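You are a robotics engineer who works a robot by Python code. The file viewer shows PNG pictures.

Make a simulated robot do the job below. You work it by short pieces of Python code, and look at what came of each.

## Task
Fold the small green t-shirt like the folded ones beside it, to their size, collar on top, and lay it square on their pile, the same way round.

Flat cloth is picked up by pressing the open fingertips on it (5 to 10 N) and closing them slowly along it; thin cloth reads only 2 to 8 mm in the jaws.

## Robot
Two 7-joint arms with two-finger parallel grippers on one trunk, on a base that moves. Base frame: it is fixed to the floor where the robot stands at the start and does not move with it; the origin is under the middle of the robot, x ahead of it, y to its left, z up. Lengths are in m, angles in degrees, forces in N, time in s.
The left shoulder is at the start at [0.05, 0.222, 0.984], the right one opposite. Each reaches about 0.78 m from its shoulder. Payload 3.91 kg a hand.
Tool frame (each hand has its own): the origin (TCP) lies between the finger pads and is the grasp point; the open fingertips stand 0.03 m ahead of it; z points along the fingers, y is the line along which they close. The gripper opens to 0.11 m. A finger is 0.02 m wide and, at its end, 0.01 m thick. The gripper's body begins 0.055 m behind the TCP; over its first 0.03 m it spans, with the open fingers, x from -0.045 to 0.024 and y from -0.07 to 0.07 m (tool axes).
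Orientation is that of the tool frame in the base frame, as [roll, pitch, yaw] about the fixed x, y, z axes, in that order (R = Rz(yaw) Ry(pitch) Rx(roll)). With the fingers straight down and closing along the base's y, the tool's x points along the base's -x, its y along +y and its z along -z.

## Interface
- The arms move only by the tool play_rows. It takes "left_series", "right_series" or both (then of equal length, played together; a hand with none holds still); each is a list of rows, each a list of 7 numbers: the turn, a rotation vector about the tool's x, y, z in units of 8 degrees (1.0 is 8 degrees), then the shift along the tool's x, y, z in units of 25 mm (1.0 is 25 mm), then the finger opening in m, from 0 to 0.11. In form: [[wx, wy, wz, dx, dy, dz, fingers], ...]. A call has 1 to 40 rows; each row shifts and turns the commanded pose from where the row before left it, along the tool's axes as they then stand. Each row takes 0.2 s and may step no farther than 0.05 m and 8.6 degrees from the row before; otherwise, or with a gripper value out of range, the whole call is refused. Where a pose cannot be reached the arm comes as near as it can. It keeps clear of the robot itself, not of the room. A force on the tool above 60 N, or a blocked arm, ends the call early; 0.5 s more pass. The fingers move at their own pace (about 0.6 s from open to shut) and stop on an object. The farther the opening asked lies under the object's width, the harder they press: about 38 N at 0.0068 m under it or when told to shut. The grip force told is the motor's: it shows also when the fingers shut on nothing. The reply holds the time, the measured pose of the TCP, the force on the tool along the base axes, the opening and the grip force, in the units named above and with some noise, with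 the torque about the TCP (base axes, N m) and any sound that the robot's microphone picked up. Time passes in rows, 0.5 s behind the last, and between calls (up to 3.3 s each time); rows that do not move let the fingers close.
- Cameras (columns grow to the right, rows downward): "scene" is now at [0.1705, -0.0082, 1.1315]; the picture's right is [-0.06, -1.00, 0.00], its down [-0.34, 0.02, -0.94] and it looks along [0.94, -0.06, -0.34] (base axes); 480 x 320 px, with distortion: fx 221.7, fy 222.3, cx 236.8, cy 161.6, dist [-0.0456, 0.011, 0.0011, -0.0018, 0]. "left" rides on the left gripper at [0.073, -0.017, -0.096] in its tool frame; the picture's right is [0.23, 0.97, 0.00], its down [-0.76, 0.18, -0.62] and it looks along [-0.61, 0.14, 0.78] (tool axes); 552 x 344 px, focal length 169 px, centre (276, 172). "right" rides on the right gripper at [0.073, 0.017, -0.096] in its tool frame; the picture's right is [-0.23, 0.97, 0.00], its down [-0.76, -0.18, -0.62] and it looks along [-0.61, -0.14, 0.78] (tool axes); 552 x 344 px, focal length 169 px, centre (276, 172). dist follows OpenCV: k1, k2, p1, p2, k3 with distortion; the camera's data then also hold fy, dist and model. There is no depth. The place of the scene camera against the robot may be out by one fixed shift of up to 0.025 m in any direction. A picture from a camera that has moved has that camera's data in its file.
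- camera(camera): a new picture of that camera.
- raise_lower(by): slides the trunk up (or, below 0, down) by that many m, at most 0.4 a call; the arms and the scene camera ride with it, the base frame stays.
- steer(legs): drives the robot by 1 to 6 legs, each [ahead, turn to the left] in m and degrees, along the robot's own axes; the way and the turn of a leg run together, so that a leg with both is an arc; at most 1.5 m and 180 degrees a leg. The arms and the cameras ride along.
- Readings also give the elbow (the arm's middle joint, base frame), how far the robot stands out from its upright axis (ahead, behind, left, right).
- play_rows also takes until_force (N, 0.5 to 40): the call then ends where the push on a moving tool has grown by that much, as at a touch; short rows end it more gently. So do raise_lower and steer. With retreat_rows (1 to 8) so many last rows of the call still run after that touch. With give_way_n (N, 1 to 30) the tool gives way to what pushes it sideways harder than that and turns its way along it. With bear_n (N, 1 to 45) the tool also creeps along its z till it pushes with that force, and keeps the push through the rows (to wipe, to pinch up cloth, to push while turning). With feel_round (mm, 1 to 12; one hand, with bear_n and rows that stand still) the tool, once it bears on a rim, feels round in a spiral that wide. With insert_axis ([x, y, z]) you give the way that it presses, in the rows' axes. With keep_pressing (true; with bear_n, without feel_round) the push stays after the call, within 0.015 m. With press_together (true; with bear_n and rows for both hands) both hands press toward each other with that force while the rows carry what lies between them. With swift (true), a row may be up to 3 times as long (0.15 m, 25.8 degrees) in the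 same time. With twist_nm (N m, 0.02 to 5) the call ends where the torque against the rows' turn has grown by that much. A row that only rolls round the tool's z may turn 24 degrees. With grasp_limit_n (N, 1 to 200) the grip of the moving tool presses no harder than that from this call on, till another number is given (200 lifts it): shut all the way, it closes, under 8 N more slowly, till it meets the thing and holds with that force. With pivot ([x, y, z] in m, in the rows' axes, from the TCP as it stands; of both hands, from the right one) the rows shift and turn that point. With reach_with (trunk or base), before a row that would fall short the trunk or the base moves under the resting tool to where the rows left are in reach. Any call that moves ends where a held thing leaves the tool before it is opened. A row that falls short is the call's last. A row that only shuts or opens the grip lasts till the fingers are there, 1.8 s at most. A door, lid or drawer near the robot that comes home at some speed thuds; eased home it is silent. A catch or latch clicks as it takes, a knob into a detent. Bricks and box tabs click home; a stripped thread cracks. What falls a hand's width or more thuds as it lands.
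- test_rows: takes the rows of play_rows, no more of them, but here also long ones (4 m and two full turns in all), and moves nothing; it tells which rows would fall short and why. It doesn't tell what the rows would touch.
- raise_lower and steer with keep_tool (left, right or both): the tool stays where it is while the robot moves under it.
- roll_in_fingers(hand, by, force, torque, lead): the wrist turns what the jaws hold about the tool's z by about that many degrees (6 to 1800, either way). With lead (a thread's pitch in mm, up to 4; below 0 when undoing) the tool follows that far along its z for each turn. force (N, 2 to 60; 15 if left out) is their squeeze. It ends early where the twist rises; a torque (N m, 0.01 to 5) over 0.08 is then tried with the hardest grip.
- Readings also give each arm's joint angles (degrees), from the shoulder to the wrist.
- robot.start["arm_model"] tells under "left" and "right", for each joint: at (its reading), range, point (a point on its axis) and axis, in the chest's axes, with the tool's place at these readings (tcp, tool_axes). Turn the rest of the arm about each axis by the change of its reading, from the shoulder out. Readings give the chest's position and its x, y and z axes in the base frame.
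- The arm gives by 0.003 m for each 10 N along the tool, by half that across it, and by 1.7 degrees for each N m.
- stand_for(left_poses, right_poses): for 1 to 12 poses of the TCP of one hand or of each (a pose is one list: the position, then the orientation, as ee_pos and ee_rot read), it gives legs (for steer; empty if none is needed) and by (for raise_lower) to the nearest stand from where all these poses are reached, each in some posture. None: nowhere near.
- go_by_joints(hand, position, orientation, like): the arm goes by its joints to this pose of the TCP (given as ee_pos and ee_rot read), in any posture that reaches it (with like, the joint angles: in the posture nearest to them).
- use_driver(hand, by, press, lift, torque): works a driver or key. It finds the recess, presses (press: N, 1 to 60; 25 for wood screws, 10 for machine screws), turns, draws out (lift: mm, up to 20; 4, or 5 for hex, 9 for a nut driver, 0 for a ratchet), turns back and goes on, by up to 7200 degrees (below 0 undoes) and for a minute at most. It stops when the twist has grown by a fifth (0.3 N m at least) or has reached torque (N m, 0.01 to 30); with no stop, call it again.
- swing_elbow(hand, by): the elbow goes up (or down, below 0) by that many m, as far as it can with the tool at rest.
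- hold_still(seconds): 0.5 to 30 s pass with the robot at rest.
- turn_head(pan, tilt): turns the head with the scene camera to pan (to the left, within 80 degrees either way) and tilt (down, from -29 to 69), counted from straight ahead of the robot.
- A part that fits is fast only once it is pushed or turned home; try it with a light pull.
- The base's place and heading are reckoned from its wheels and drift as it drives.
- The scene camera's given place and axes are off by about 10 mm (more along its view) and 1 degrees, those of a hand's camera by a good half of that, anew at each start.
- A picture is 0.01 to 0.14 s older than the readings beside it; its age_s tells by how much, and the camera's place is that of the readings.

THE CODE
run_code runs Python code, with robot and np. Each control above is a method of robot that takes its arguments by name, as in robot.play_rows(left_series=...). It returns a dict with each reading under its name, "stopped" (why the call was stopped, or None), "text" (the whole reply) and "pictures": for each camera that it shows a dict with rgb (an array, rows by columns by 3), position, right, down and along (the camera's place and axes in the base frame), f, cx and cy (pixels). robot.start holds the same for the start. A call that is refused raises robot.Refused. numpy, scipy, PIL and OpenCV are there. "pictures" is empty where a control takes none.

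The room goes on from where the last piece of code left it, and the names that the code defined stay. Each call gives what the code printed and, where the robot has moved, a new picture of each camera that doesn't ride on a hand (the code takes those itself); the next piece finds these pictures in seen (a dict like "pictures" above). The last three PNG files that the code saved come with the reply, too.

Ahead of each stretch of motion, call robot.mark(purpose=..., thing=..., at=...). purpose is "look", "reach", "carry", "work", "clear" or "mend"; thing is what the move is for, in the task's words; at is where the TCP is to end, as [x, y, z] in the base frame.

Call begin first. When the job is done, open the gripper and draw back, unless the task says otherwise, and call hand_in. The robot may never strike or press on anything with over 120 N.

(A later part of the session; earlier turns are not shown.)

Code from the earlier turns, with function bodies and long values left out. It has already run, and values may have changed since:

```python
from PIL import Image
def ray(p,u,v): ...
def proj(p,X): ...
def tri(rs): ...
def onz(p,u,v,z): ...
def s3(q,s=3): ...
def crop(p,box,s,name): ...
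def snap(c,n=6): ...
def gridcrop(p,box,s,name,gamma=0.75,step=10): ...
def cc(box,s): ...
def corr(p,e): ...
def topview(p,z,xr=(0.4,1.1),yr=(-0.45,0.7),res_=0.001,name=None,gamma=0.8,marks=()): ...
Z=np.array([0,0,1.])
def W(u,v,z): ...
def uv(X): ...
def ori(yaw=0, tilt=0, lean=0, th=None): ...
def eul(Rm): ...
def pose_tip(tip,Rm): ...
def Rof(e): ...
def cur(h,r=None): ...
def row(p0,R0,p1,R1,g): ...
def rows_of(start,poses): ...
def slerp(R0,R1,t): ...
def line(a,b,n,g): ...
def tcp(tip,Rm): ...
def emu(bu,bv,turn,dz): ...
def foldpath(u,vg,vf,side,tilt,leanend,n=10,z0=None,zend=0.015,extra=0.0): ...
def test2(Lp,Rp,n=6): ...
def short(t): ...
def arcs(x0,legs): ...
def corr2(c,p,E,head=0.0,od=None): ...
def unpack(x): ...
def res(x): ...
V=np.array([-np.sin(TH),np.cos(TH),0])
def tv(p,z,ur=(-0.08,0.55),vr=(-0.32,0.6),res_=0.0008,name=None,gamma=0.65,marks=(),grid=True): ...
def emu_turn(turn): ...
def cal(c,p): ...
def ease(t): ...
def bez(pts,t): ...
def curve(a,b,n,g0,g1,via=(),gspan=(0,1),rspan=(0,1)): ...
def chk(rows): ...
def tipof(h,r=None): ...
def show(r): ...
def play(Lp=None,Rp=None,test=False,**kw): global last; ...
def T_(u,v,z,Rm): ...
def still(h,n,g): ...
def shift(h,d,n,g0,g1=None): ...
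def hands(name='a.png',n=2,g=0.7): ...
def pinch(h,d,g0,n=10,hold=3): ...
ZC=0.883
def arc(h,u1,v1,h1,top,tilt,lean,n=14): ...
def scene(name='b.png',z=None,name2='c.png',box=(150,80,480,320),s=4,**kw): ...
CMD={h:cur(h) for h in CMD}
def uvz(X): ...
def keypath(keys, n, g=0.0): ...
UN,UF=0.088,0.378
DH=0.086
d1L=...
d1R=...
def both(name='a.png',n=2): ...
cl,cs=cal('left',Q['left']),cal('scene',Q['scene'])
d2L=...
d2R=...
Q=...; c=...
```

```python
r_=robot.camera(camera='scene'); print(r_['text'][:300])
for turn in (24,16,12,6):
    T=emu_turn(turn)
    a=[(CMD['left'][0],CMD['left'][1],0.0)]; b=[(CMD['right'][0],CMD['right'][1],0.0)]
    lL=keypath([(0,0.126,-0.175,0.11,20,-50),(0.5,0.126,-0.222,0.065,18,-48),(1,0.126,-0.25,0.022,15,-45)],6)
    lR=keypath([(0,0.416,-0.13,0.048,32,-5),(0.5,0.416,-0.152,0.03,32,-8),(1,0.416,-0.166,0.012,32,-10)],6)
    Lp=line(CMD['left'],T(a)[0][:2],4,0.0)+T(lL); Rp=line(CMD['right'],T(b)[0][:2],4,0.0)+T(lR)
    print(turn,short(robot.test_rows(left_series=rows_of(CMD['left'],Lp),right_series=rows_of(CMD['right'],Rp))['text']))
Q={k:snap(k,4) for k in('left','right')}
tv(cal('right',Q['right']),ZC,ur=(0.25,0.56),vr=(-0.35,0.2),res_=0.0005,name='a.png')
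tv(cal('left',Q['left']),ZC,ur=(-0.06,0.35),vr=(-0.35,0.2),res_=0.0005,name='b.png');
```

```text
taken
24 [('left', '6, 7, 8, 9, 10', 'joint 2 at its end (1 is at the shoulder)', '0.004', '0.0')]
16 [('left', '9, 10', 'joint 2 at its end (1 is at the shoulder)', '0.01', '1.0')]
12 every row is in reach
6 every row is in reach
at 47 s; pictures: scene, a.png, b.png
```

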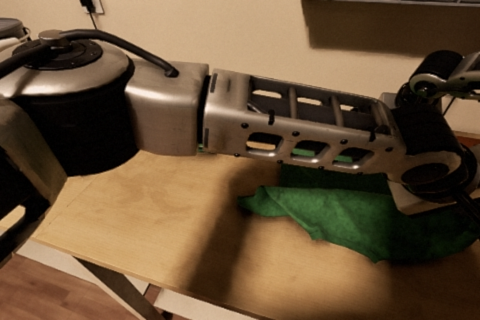

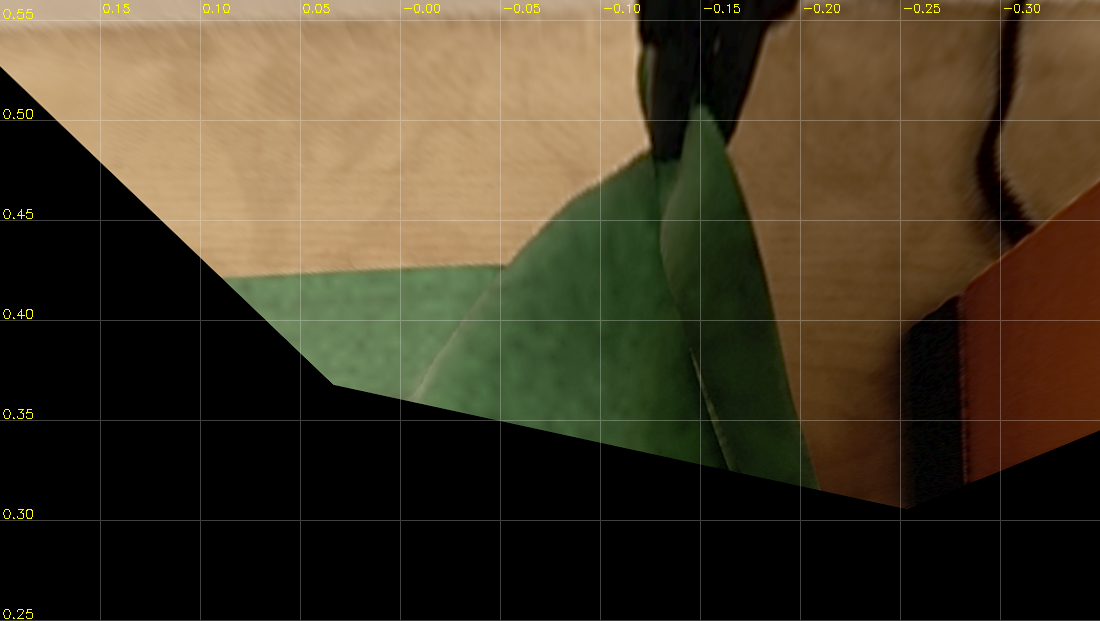

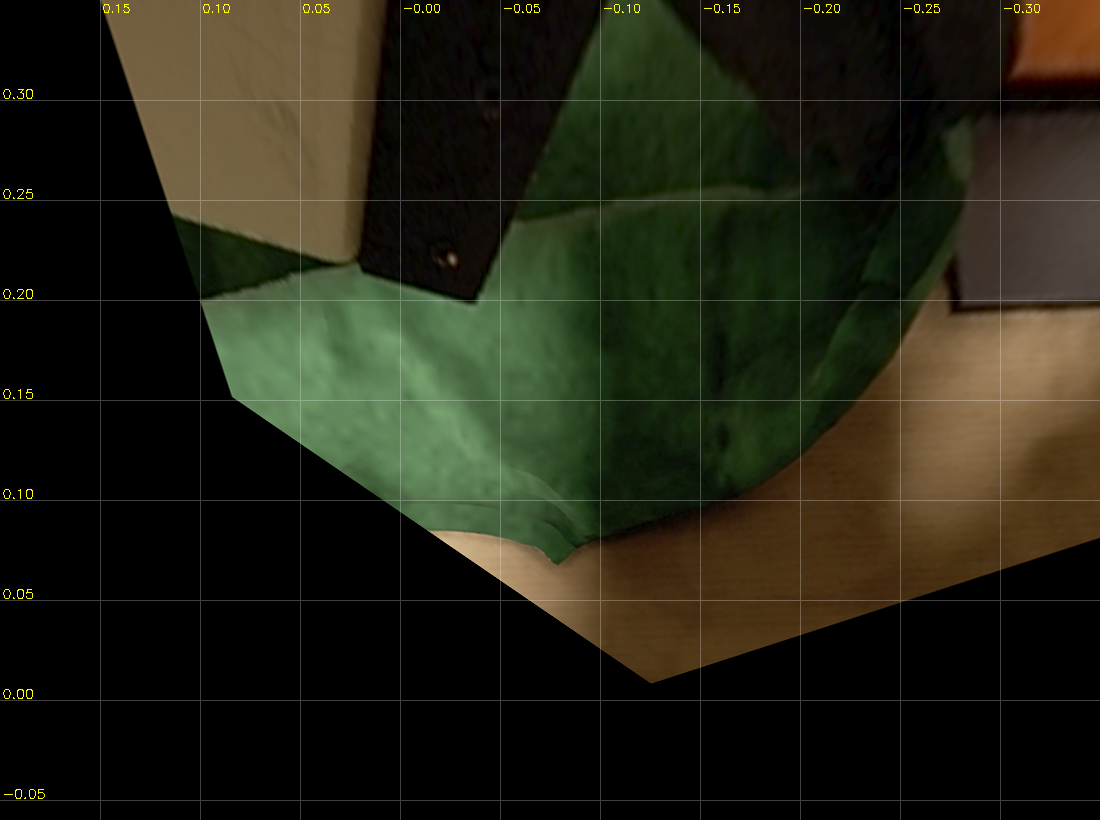

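```python
lL=keypath([(0,0.126,-0.175,0.11,20,-50),(0.5,0.114,-0.222,0.065,18,-48),(1,0.104,-0.252,0.020,15,-45)],6)
lR=keypath([(0,0.416,-0.13,0.048,32,-5),(0.5,0.404,-0.152,0.03,32,-8),(1,0.393,-0.164,0.011,32,-8)],6)
robot.mark(purpose='work',thing='lay the small green t-shirt flat, face down',at=[float(a) for a in lL[-1][0]])
last=robot.steer(legs=[[0.0,-13.0]],keep_tool='both'); show(last); print(last['robot x, y, heading'])
CMD={h:cur(h) for h in CMD}
if not last['stopped'] and play(lL,lR):
    Q=both(); c=scene('b.png',box=(100,80,480,320),vr=(-0.38,0.27))
```

```text
t 50.1 stopped None
left tip uvz [ 0.1269 -0.1715  0.9918] F [-0.2, -0.6, -0.5] gap 0.0032 grip 11.8 elbow [0.   0.27 1.18] q [93.4, -4.6, -100.1, 91.5, 63.8, -32.2, 111.5]
right tip uvz [ 0.4175 -0.125   0.9296] F [0.1, -1.8, 1.5] gap 0.0032 grip 8.5 elbow [ 0.08 -0.28  1.19] q [98.8, 32.4, -117.3, 65.4, -102.6, 53.7, -127.6]
[0.2468, -0.028, 20.1]
t 51.9 stopped None
left tip uvz [ 0.1042 -0.2523  0.903 ] F [-1.5, -1.3, 0.0] gap 0.0032 grip 12.5 elbow [-0.01  0.17  1.12] q [83.3, -22.8, -105.7, 70.3, 69.6, -31.0, 100.7]
right tip uvz [ 0.393  -0.1638  0.8937] F [0.0, -0.6, 1.6] gap 0.0032 grip 8.9 elbow [ 0.07 -0.31  1.19] q [98.2, 38.4, -121.2, 74.1, -110.1, 52.4, -121.5]
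["left joints allow a turn about the tool's z of: [270.0, -90.0]", "right joints allow a turn about the tool's z of: [310.0, -50.0]"]
at 52 s; pictures: scene, a.png, b.png, c.png
```

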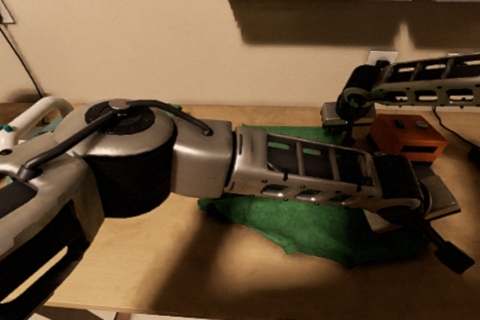

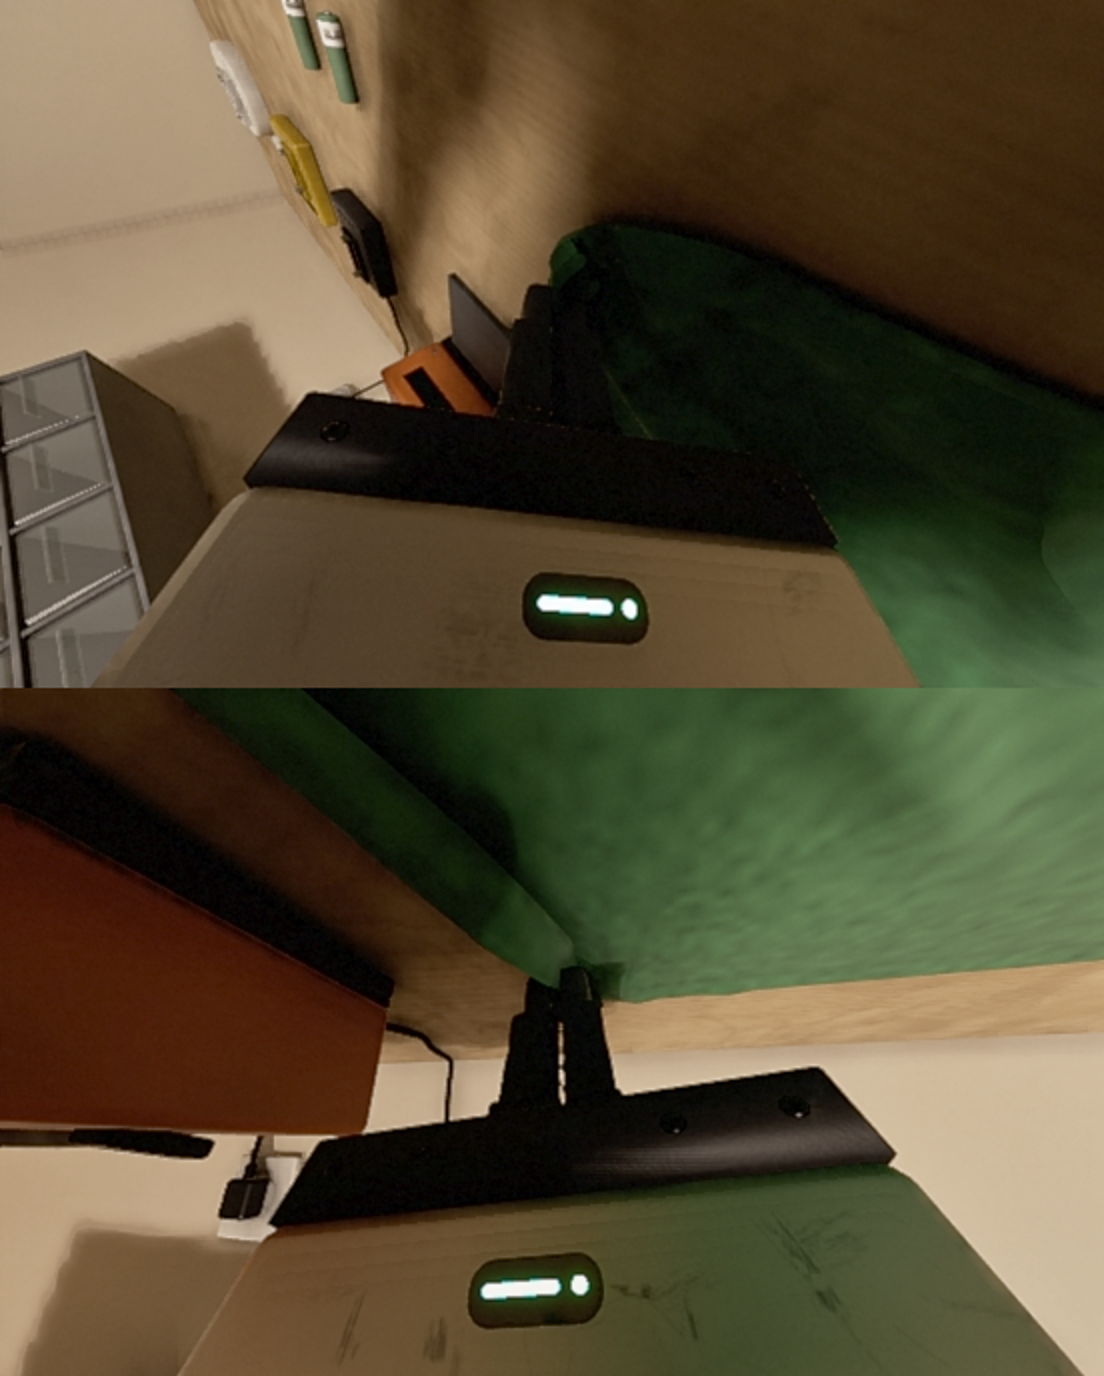

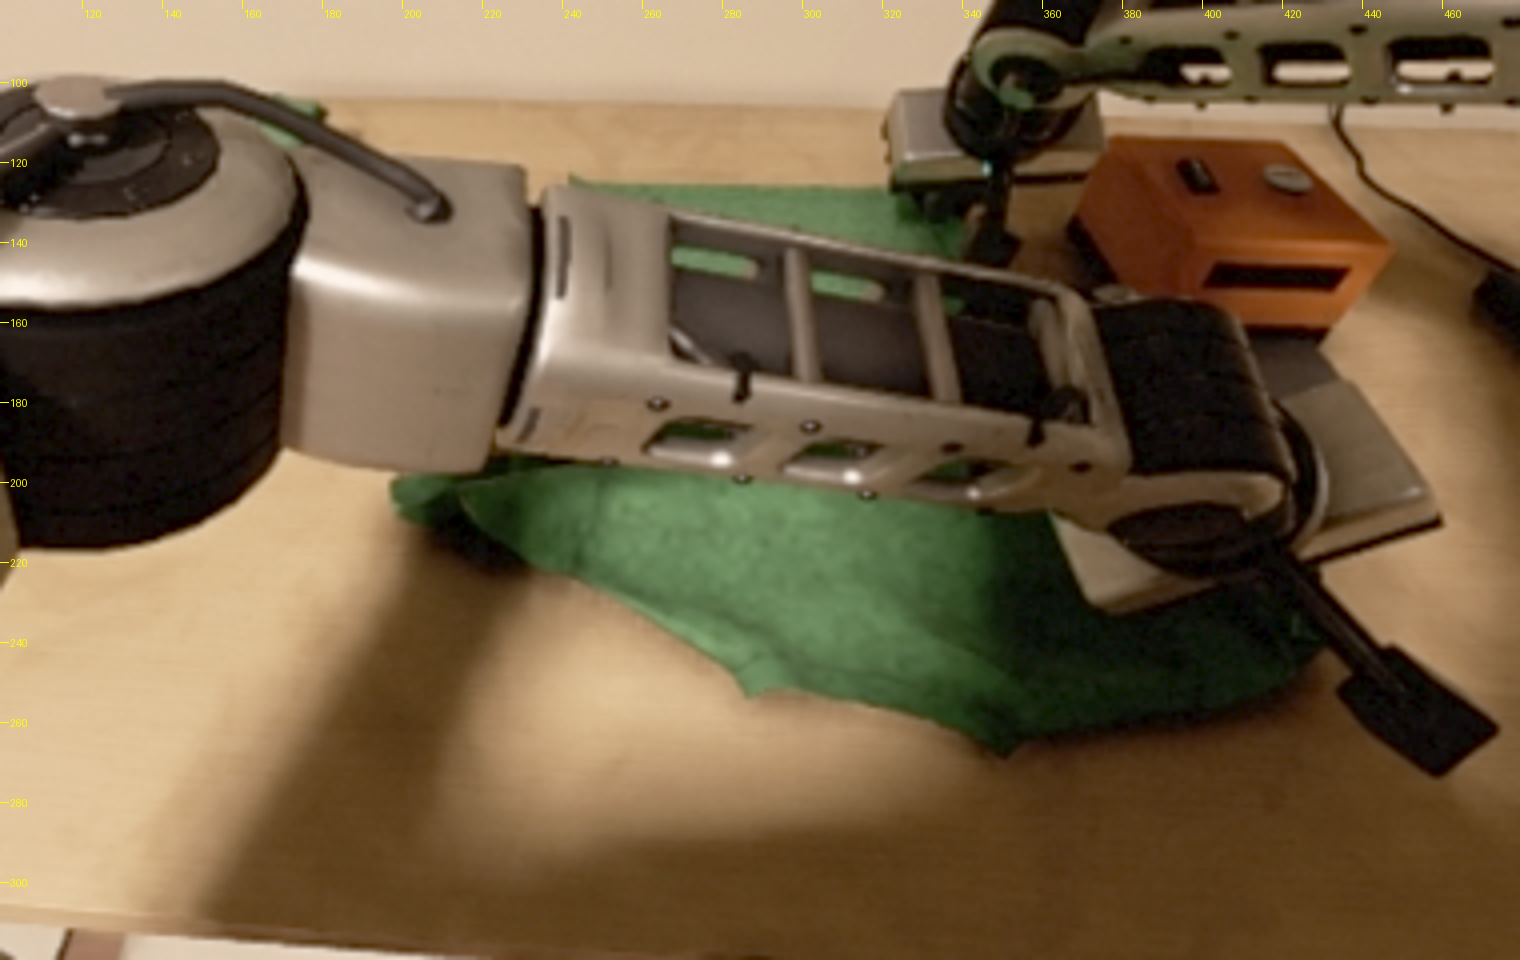

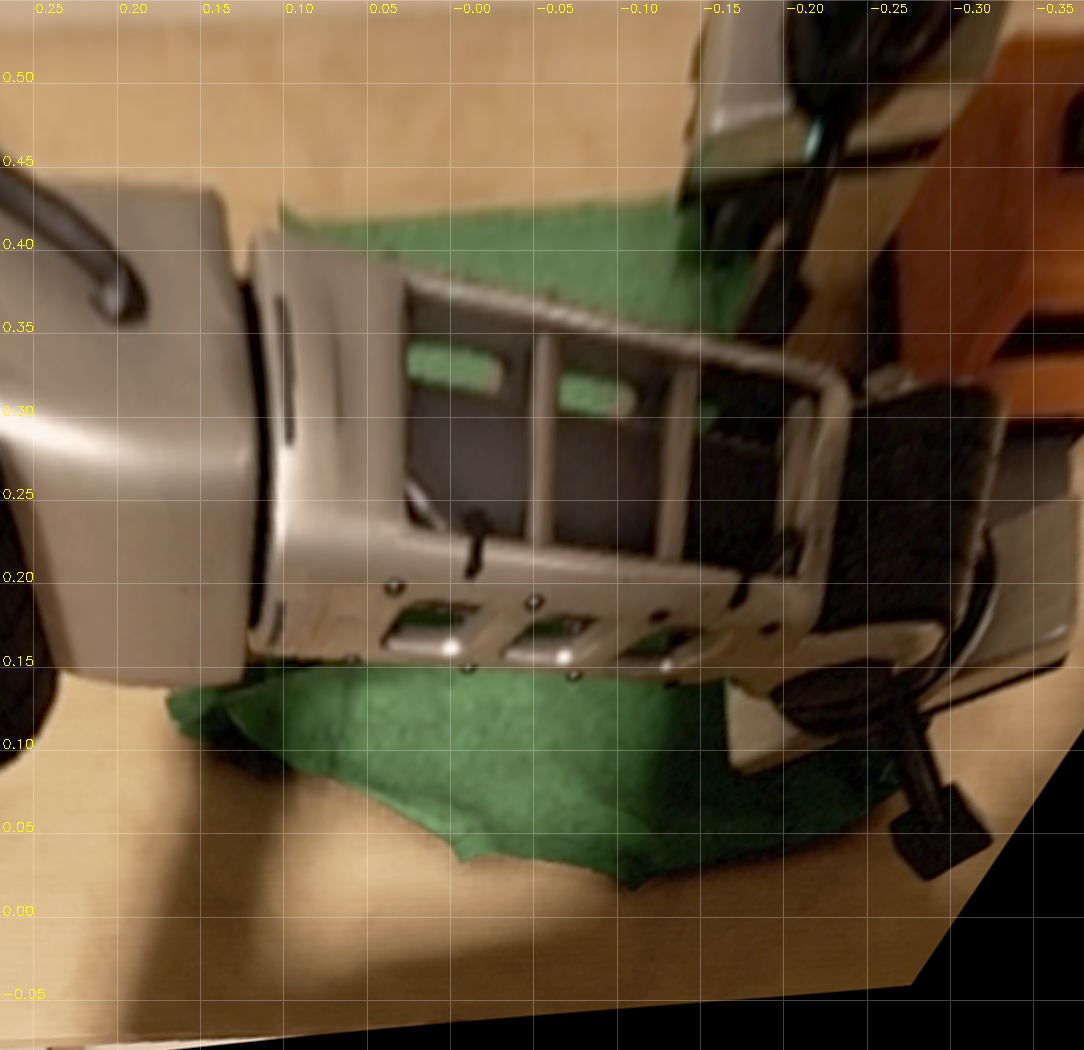

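```python
def off(h,d,g,Rm=None): return (CMD[h][0]+np.array(d),CMD[h][1] if Rm is None else Rm,g)
zl=CMD['left'][1][:,2]; zr=CMD['right'][1][:,2]
Lp=[off('left',0.003*Z,0.018),off('left',0.007*Z,0.036),off('left',0.008*Z-0.006*zl,0.04),off('left',0.012*Z-0.022*zl,0.04)]
Rp=[off('right',0.001*Z-0.006*V,0.018),off('right',0.003*Z-0.012*V,0.036),off('right',0.008*Z-0.016*V,0.04),off('right',0.024*Z-0.016*V,0.04)]
gl=T_(0.05,-0.02,ZC+0.15,ori(0,8,-12)); gr=T_(0.34,-0.02,ZC+0.11,ori(0,32,0))
Lp+=curve(Lp[-1],gl,9,0.04,0.09,via=[Lp[-1][0]+0.08*Z+0.03*V]); Rp+=curve(Rp[-1],gr,9,0.04,0.042,via=[Rp[-1][0]+0.08*Z])
robot.mark(purpose='clear',thing='right side of the small green t-shirt',at=[float(a) for a in gl[0]])
if play(Lp,Rp):
    Q=both(); c=scene('b.png',box=(100,80,480,320),vr=(-0.38,0.27))
```

```text
t 55.2 stopped None
left tip uvz [ 0.0491 -0.0199  1.0332] F [-0.7, -1.9, -2.1] gap 0.0904 grip 0.1 elbow [-0.02  0.31  1.26] q [109.3, 5.2, -91.7, 103.7, 101.3, -73.0, 87.8]
right tip uvz [ 0.3396 -0.0203  0.9927] F [-0.7, -1.0, 1.4] gap 0.0403 grip 0.1 elbow [ 0.07 -0.26  1.24] q [108.3, 28.7, -114.6, 84.5, -103.8, 64.2, -106.9]
["left joints allow a turn about the tool's z of: [260.0, -120.0]", "right joints allow a turn about the tool's z of: [290.0, -60.0]"]
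at 55 s; pictures: scene, a.png, b.png, c.png
```

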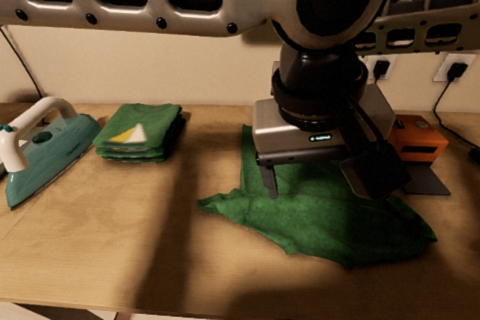

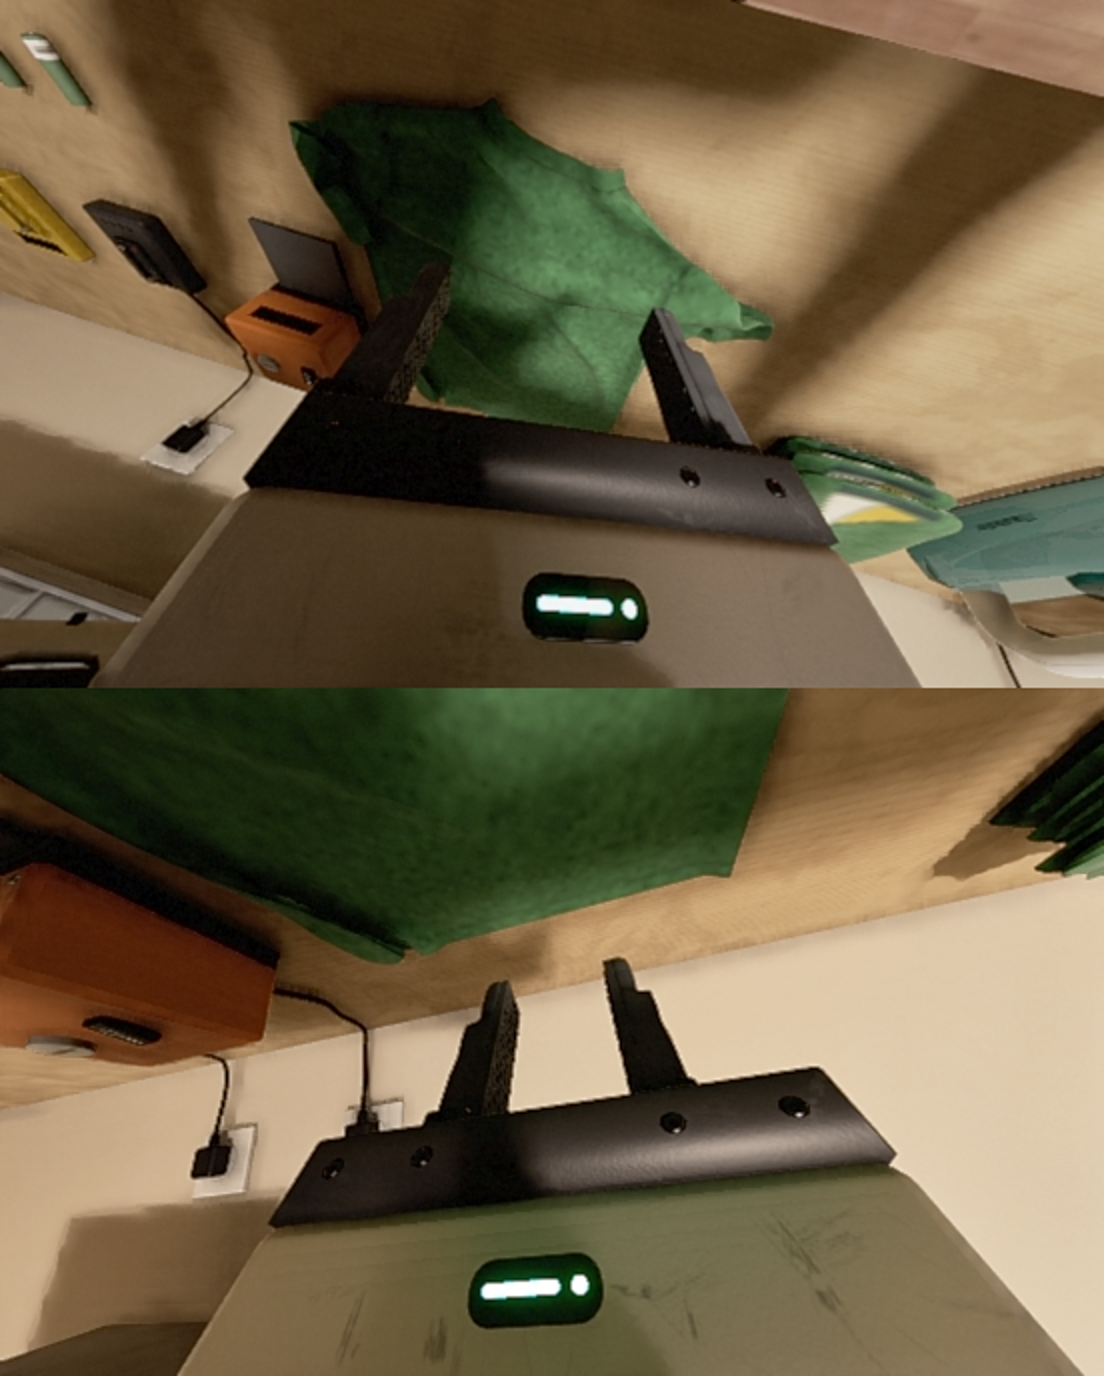

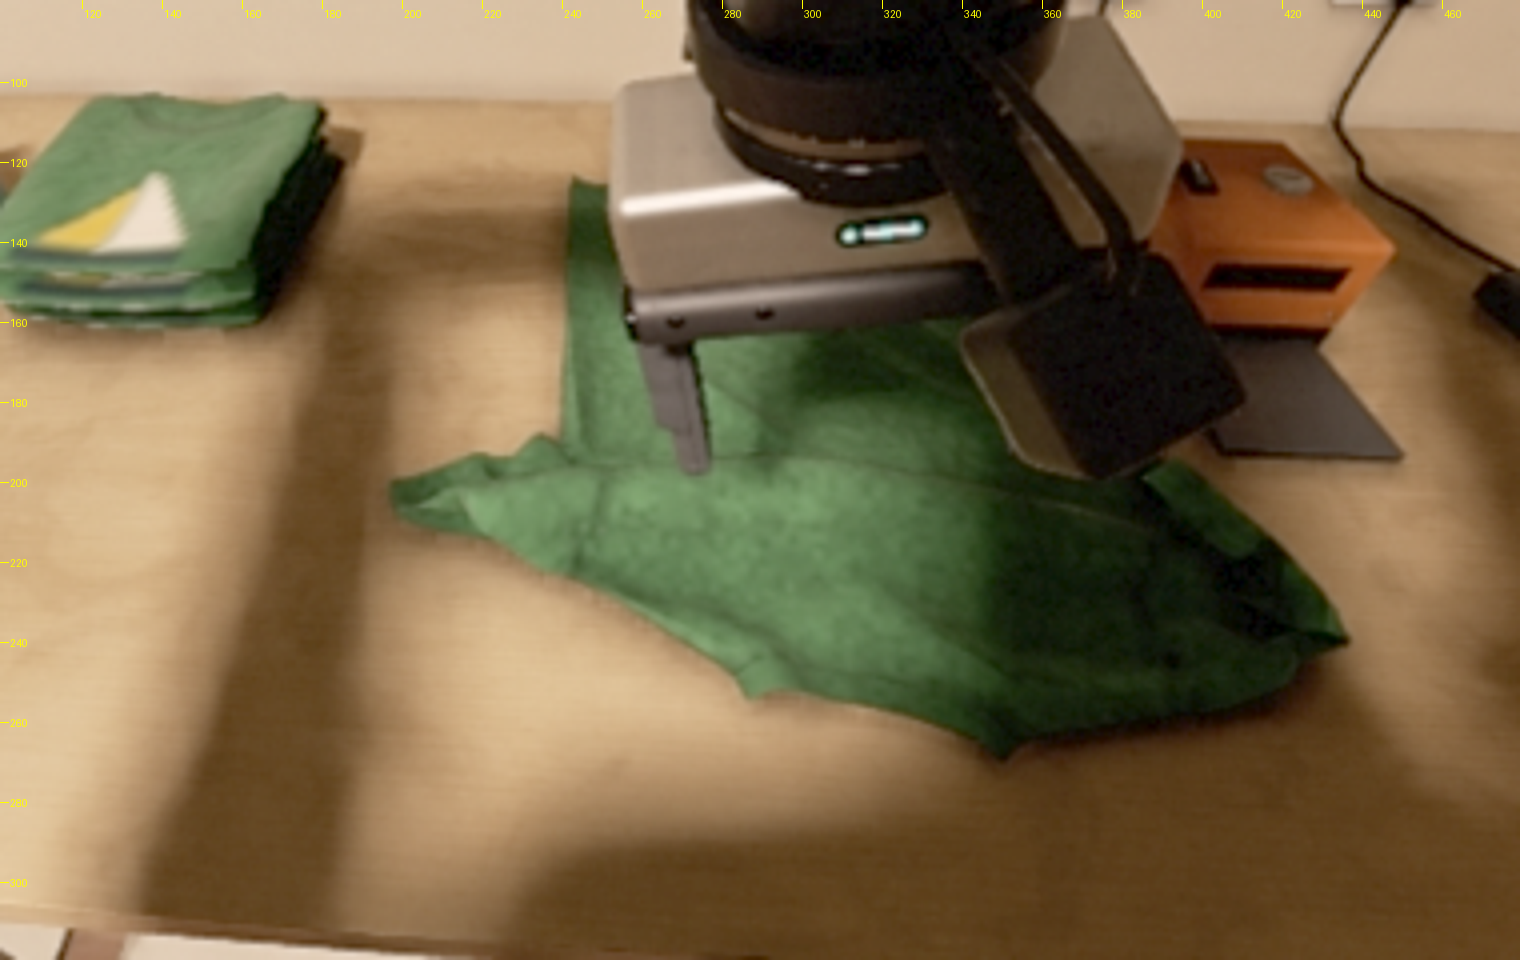

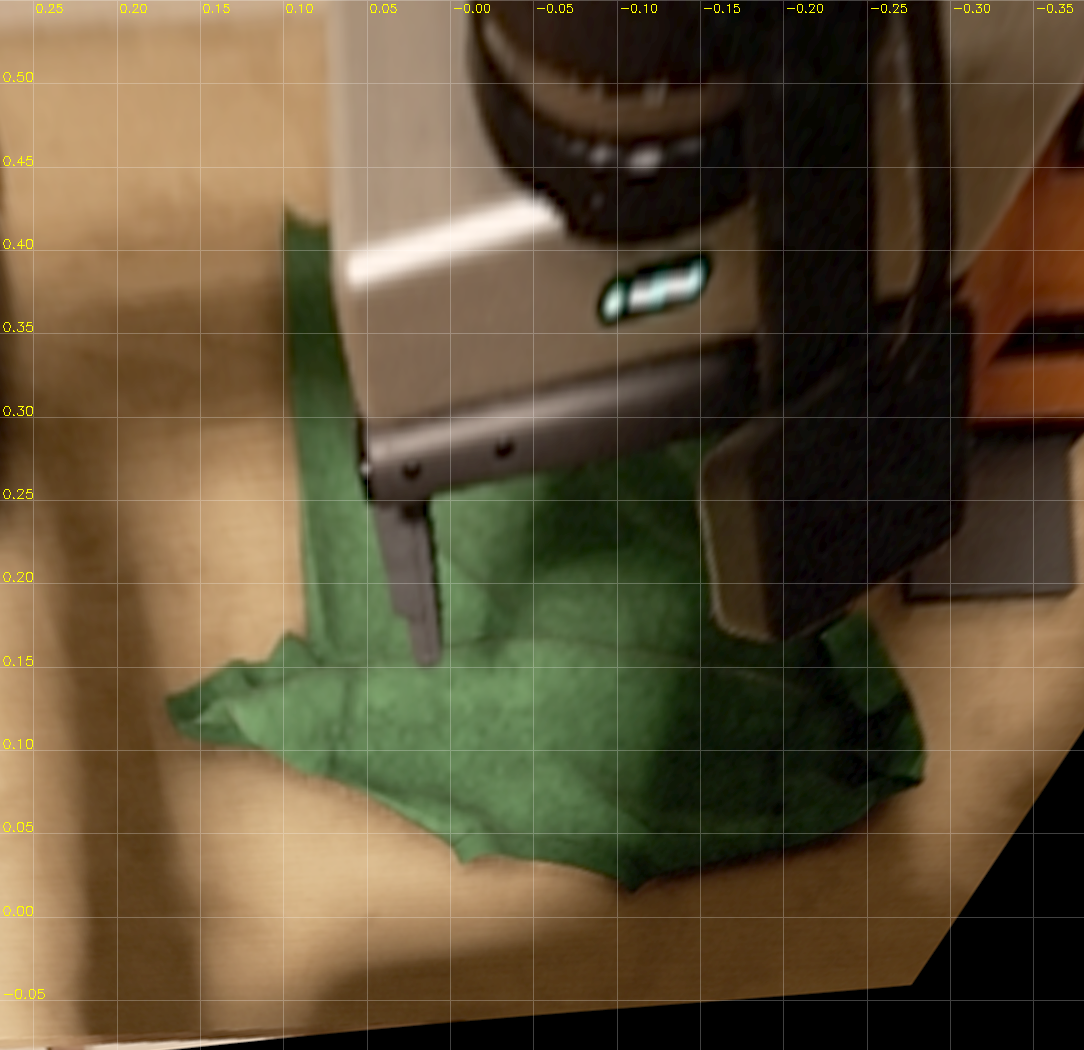

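```python
Q={k:snap(k,8) for k in('left','right')}
tv(cal('left',Q['left']),ZC+0.003,ur=(-0.08,0.48),vr=(-0.38,0.27),res_=0.0005,name='a.png',gamma=0.5)
tv(cal('right',Q['right']),ZC+0.003,ur=(0.2,0.5),vr=(-0.38,0.27),res_=0.0005,name='b.png',gamma=0.5)
gridcrop(Q['left'],(130,35,400,220),6,'c.png',gamma=0.5)
```

```text
at 55 s; pictures: a.png, b.png, c.png
```

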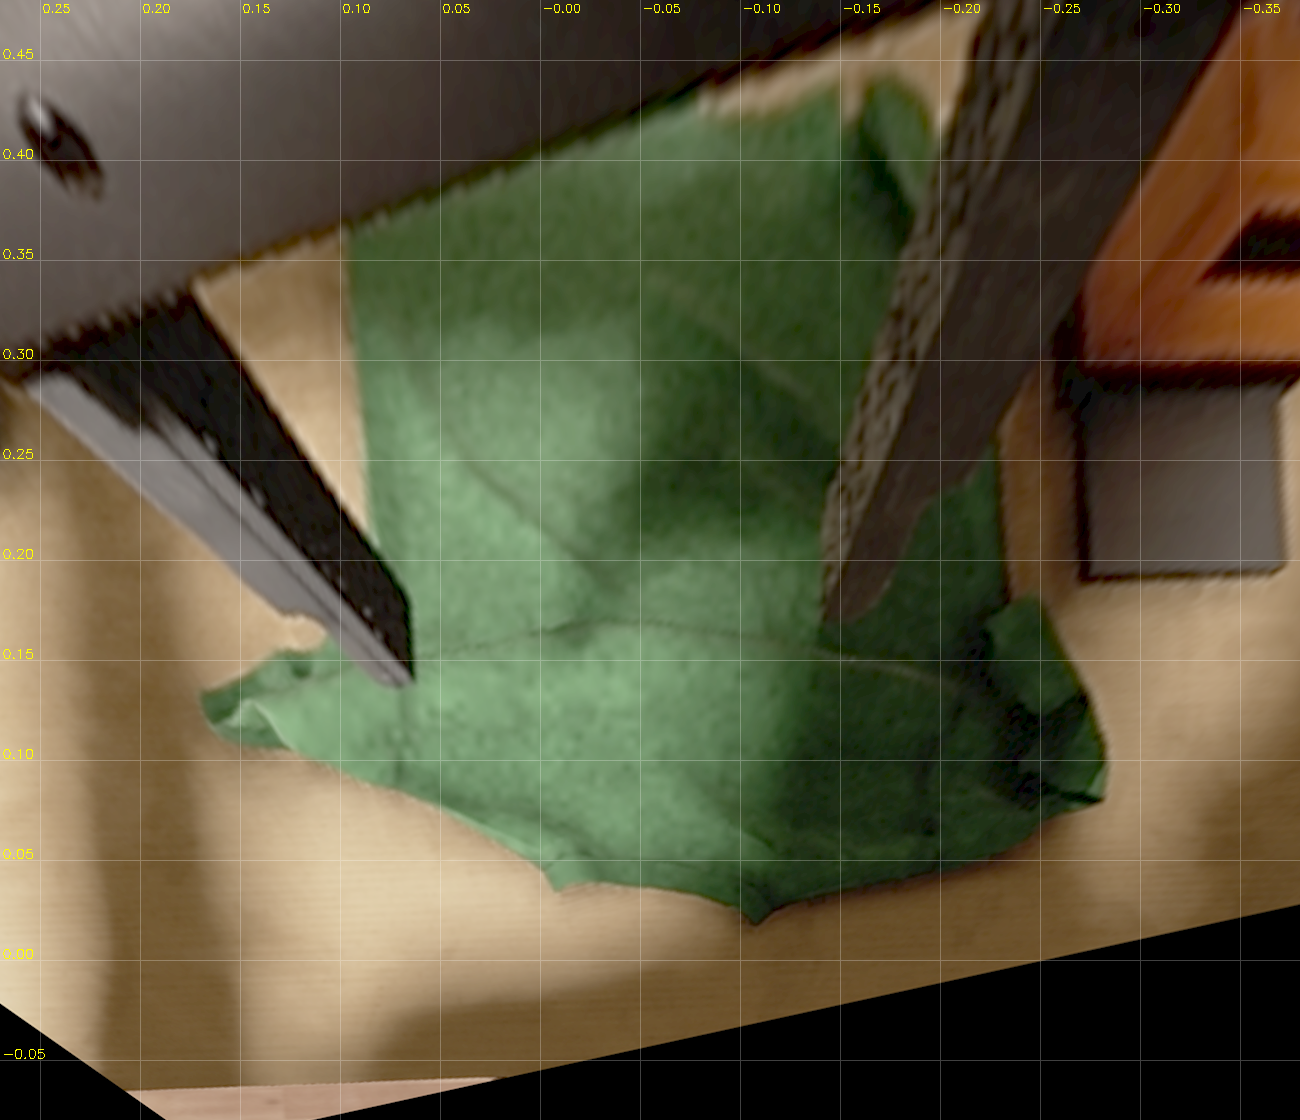

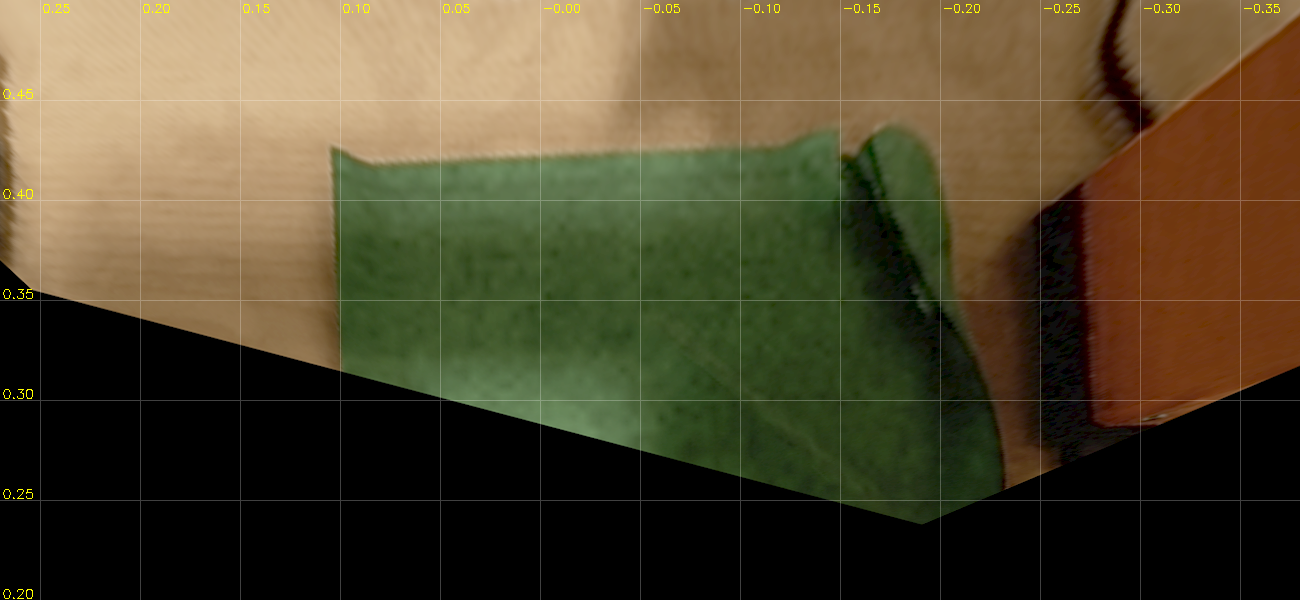

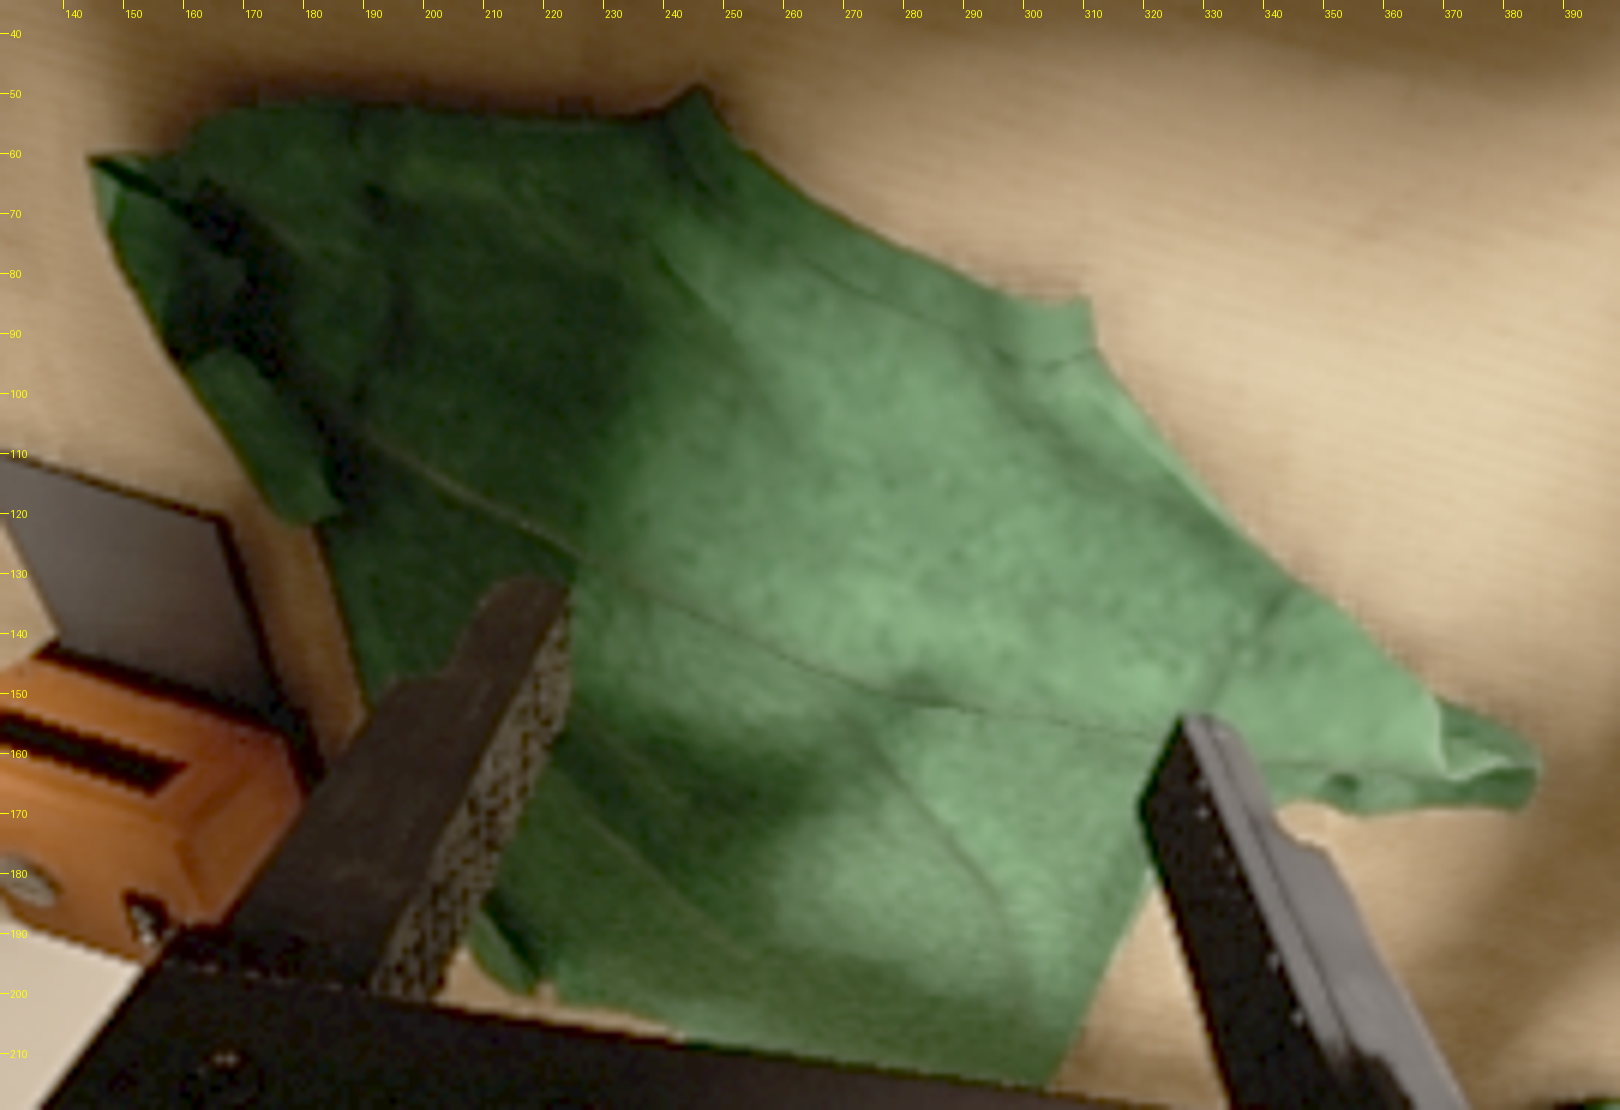

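```python
Ra=ori(-9.5,5); Rb=ori(2.5,5)
g1=T_(0.064,-0.063,ZC+0.012,Ra)
robot.mark(purpose='mend',thing='ridge in the small green t-shirt',at=[float(a) for a in T_(-0.003,-0.074,ZC,Rb)[0]])
if play(curve(CMD['left'],g1,7,0.09,0.10,via=[g1[0]+0.05*Z],gspan=(0,0.6))):
    play(still('left',4,0.10),bear_n=5)
    Q=hands()
```

```text
t 57.0 stopped None
left tip uvz [ 0.0637 -0.0632  0.8956] F [-0.7, -0.4, -0.5] gap 0.0994 grip 0.0 elbow [-0.    0.21  1.2 ] q [98.7, -15.4, -106.8, 83.5, 95.6, -71.7, 76.2]
right tip uvz [ 0.3397 -0.0202  0.9928] F [-0.9, -0.1, 0.4] gap 0.0403 grip 0.0 elbow [ 0.07 -0.26  1.24] q [108.3, 28.8, -114.6, 84.5, -103.7, 64.2, -107.1]
["left joints allow a turn about the tool's z of: [240.0, -100.0]"]
t 58.1 stopped None
left tip uvz [ 0.0645 -0.063   0.8879] F [-0.2, -0.9, -0.1] gap 0.0994 grip 0.0 elbow [-0.    0.21  1.2 ] q [97.7, -15.6, -107.6, 83.1, 94.9, -71.0, 76.2]
right tip uvz [ 0.3398 -0.0204  0.9929] F [-1.0, -0.1, 0.5] gap 0.0403 grip 0.0 elbow [ 0.07 -0.26  1.24] q [108.3, 28.8, -114.6, 84.5, -103.7, 64.2, -107.1]
["left joints allow a turn about the tool's z of: [240.0, -100.0]"]
at 58 s; pictures: scene, a.png
```

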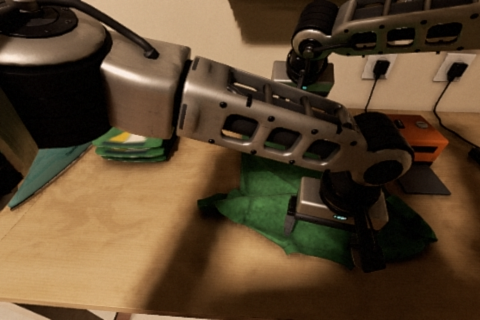

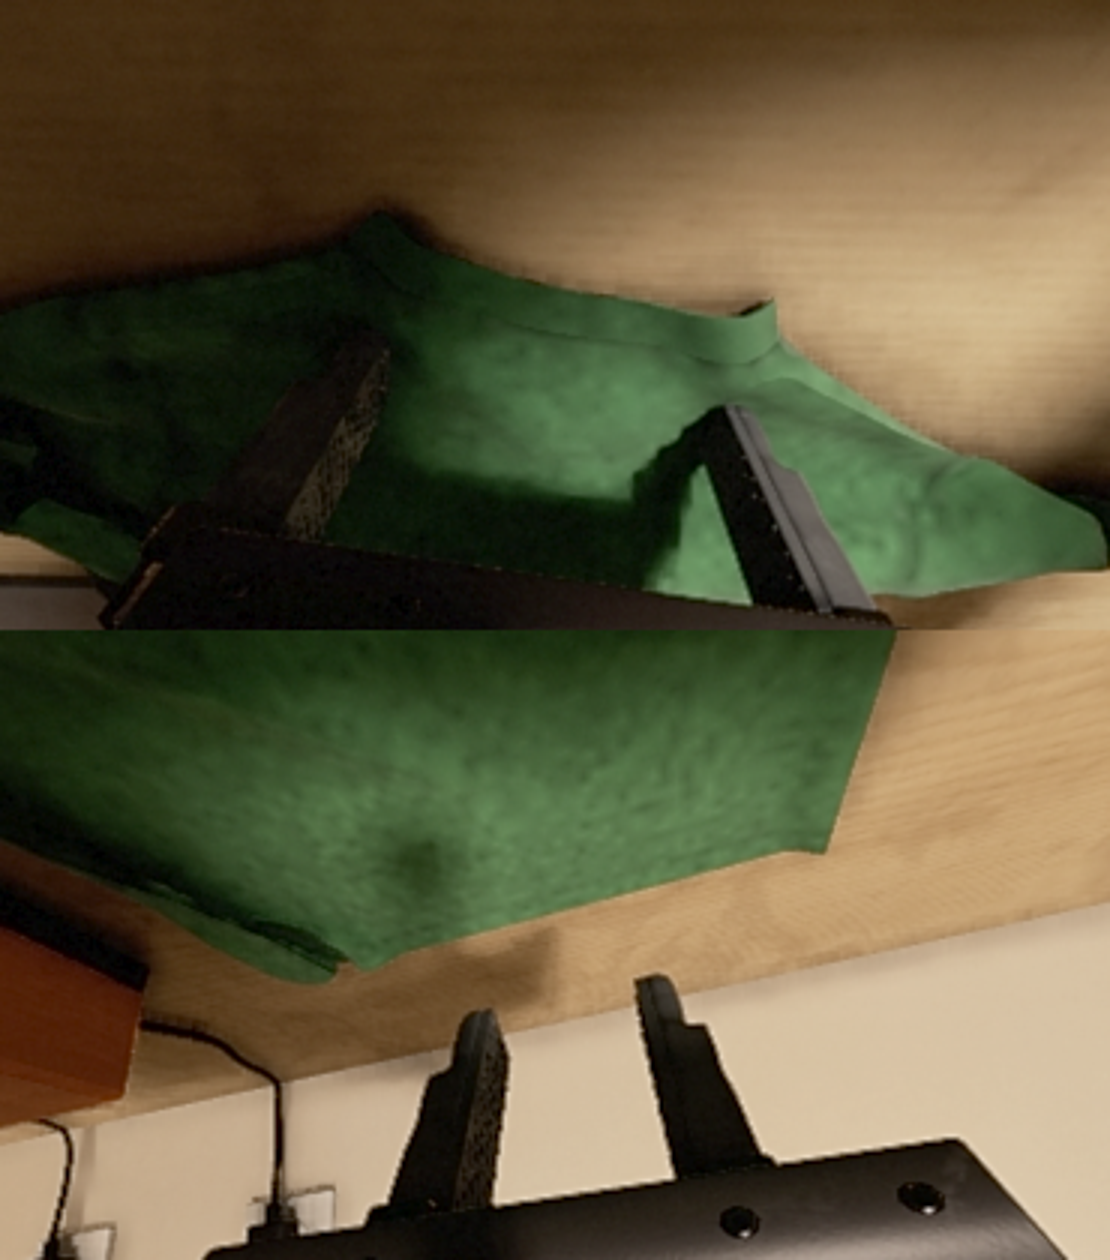

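```python
a0=T_(0.0645,-0.063,0.8825,Ra); a1=T_(-0.003,-0.074,0.8825,Rb)
Lp=line(CMD['left'],a0,2,0.10)+[(a0[0],Ra,0.10)]*2+curve(a0,a1,9,0.10,0.10)
play(Lp,bear_n=5)
Q=both(); c=scene('b.png',box=(100,80,480,320),vr=(-0.38,0.27))
```

```text
t 61.2 stopped None
left tip uvz [-8.000e-04 -7.400e-02  8.829e-01] F [2.4, 0.8, 6.9] gap 0.0994 grip 0.1 elbow [-0.01  0.2   1.2 ] q [98.5, -17.7, -107.0, 94.0, 91.9, -70.9, 101.9]
right tip uvz [ 0.3397 -0.0202  0.9929] F [-0.7, -0.1, 0.9] gap 0.0403 grip 0.0 elbow [ 0.07 -0.26  1.24] q [108.3, 28.8, -114.6, 84.5, -103.7, 64.2, -107.1]
["left joints allow a turn about the tool's z of: [270.0, -70.0]"]
at 61 s; pictures: scene, a.png, b.png, c.png
```

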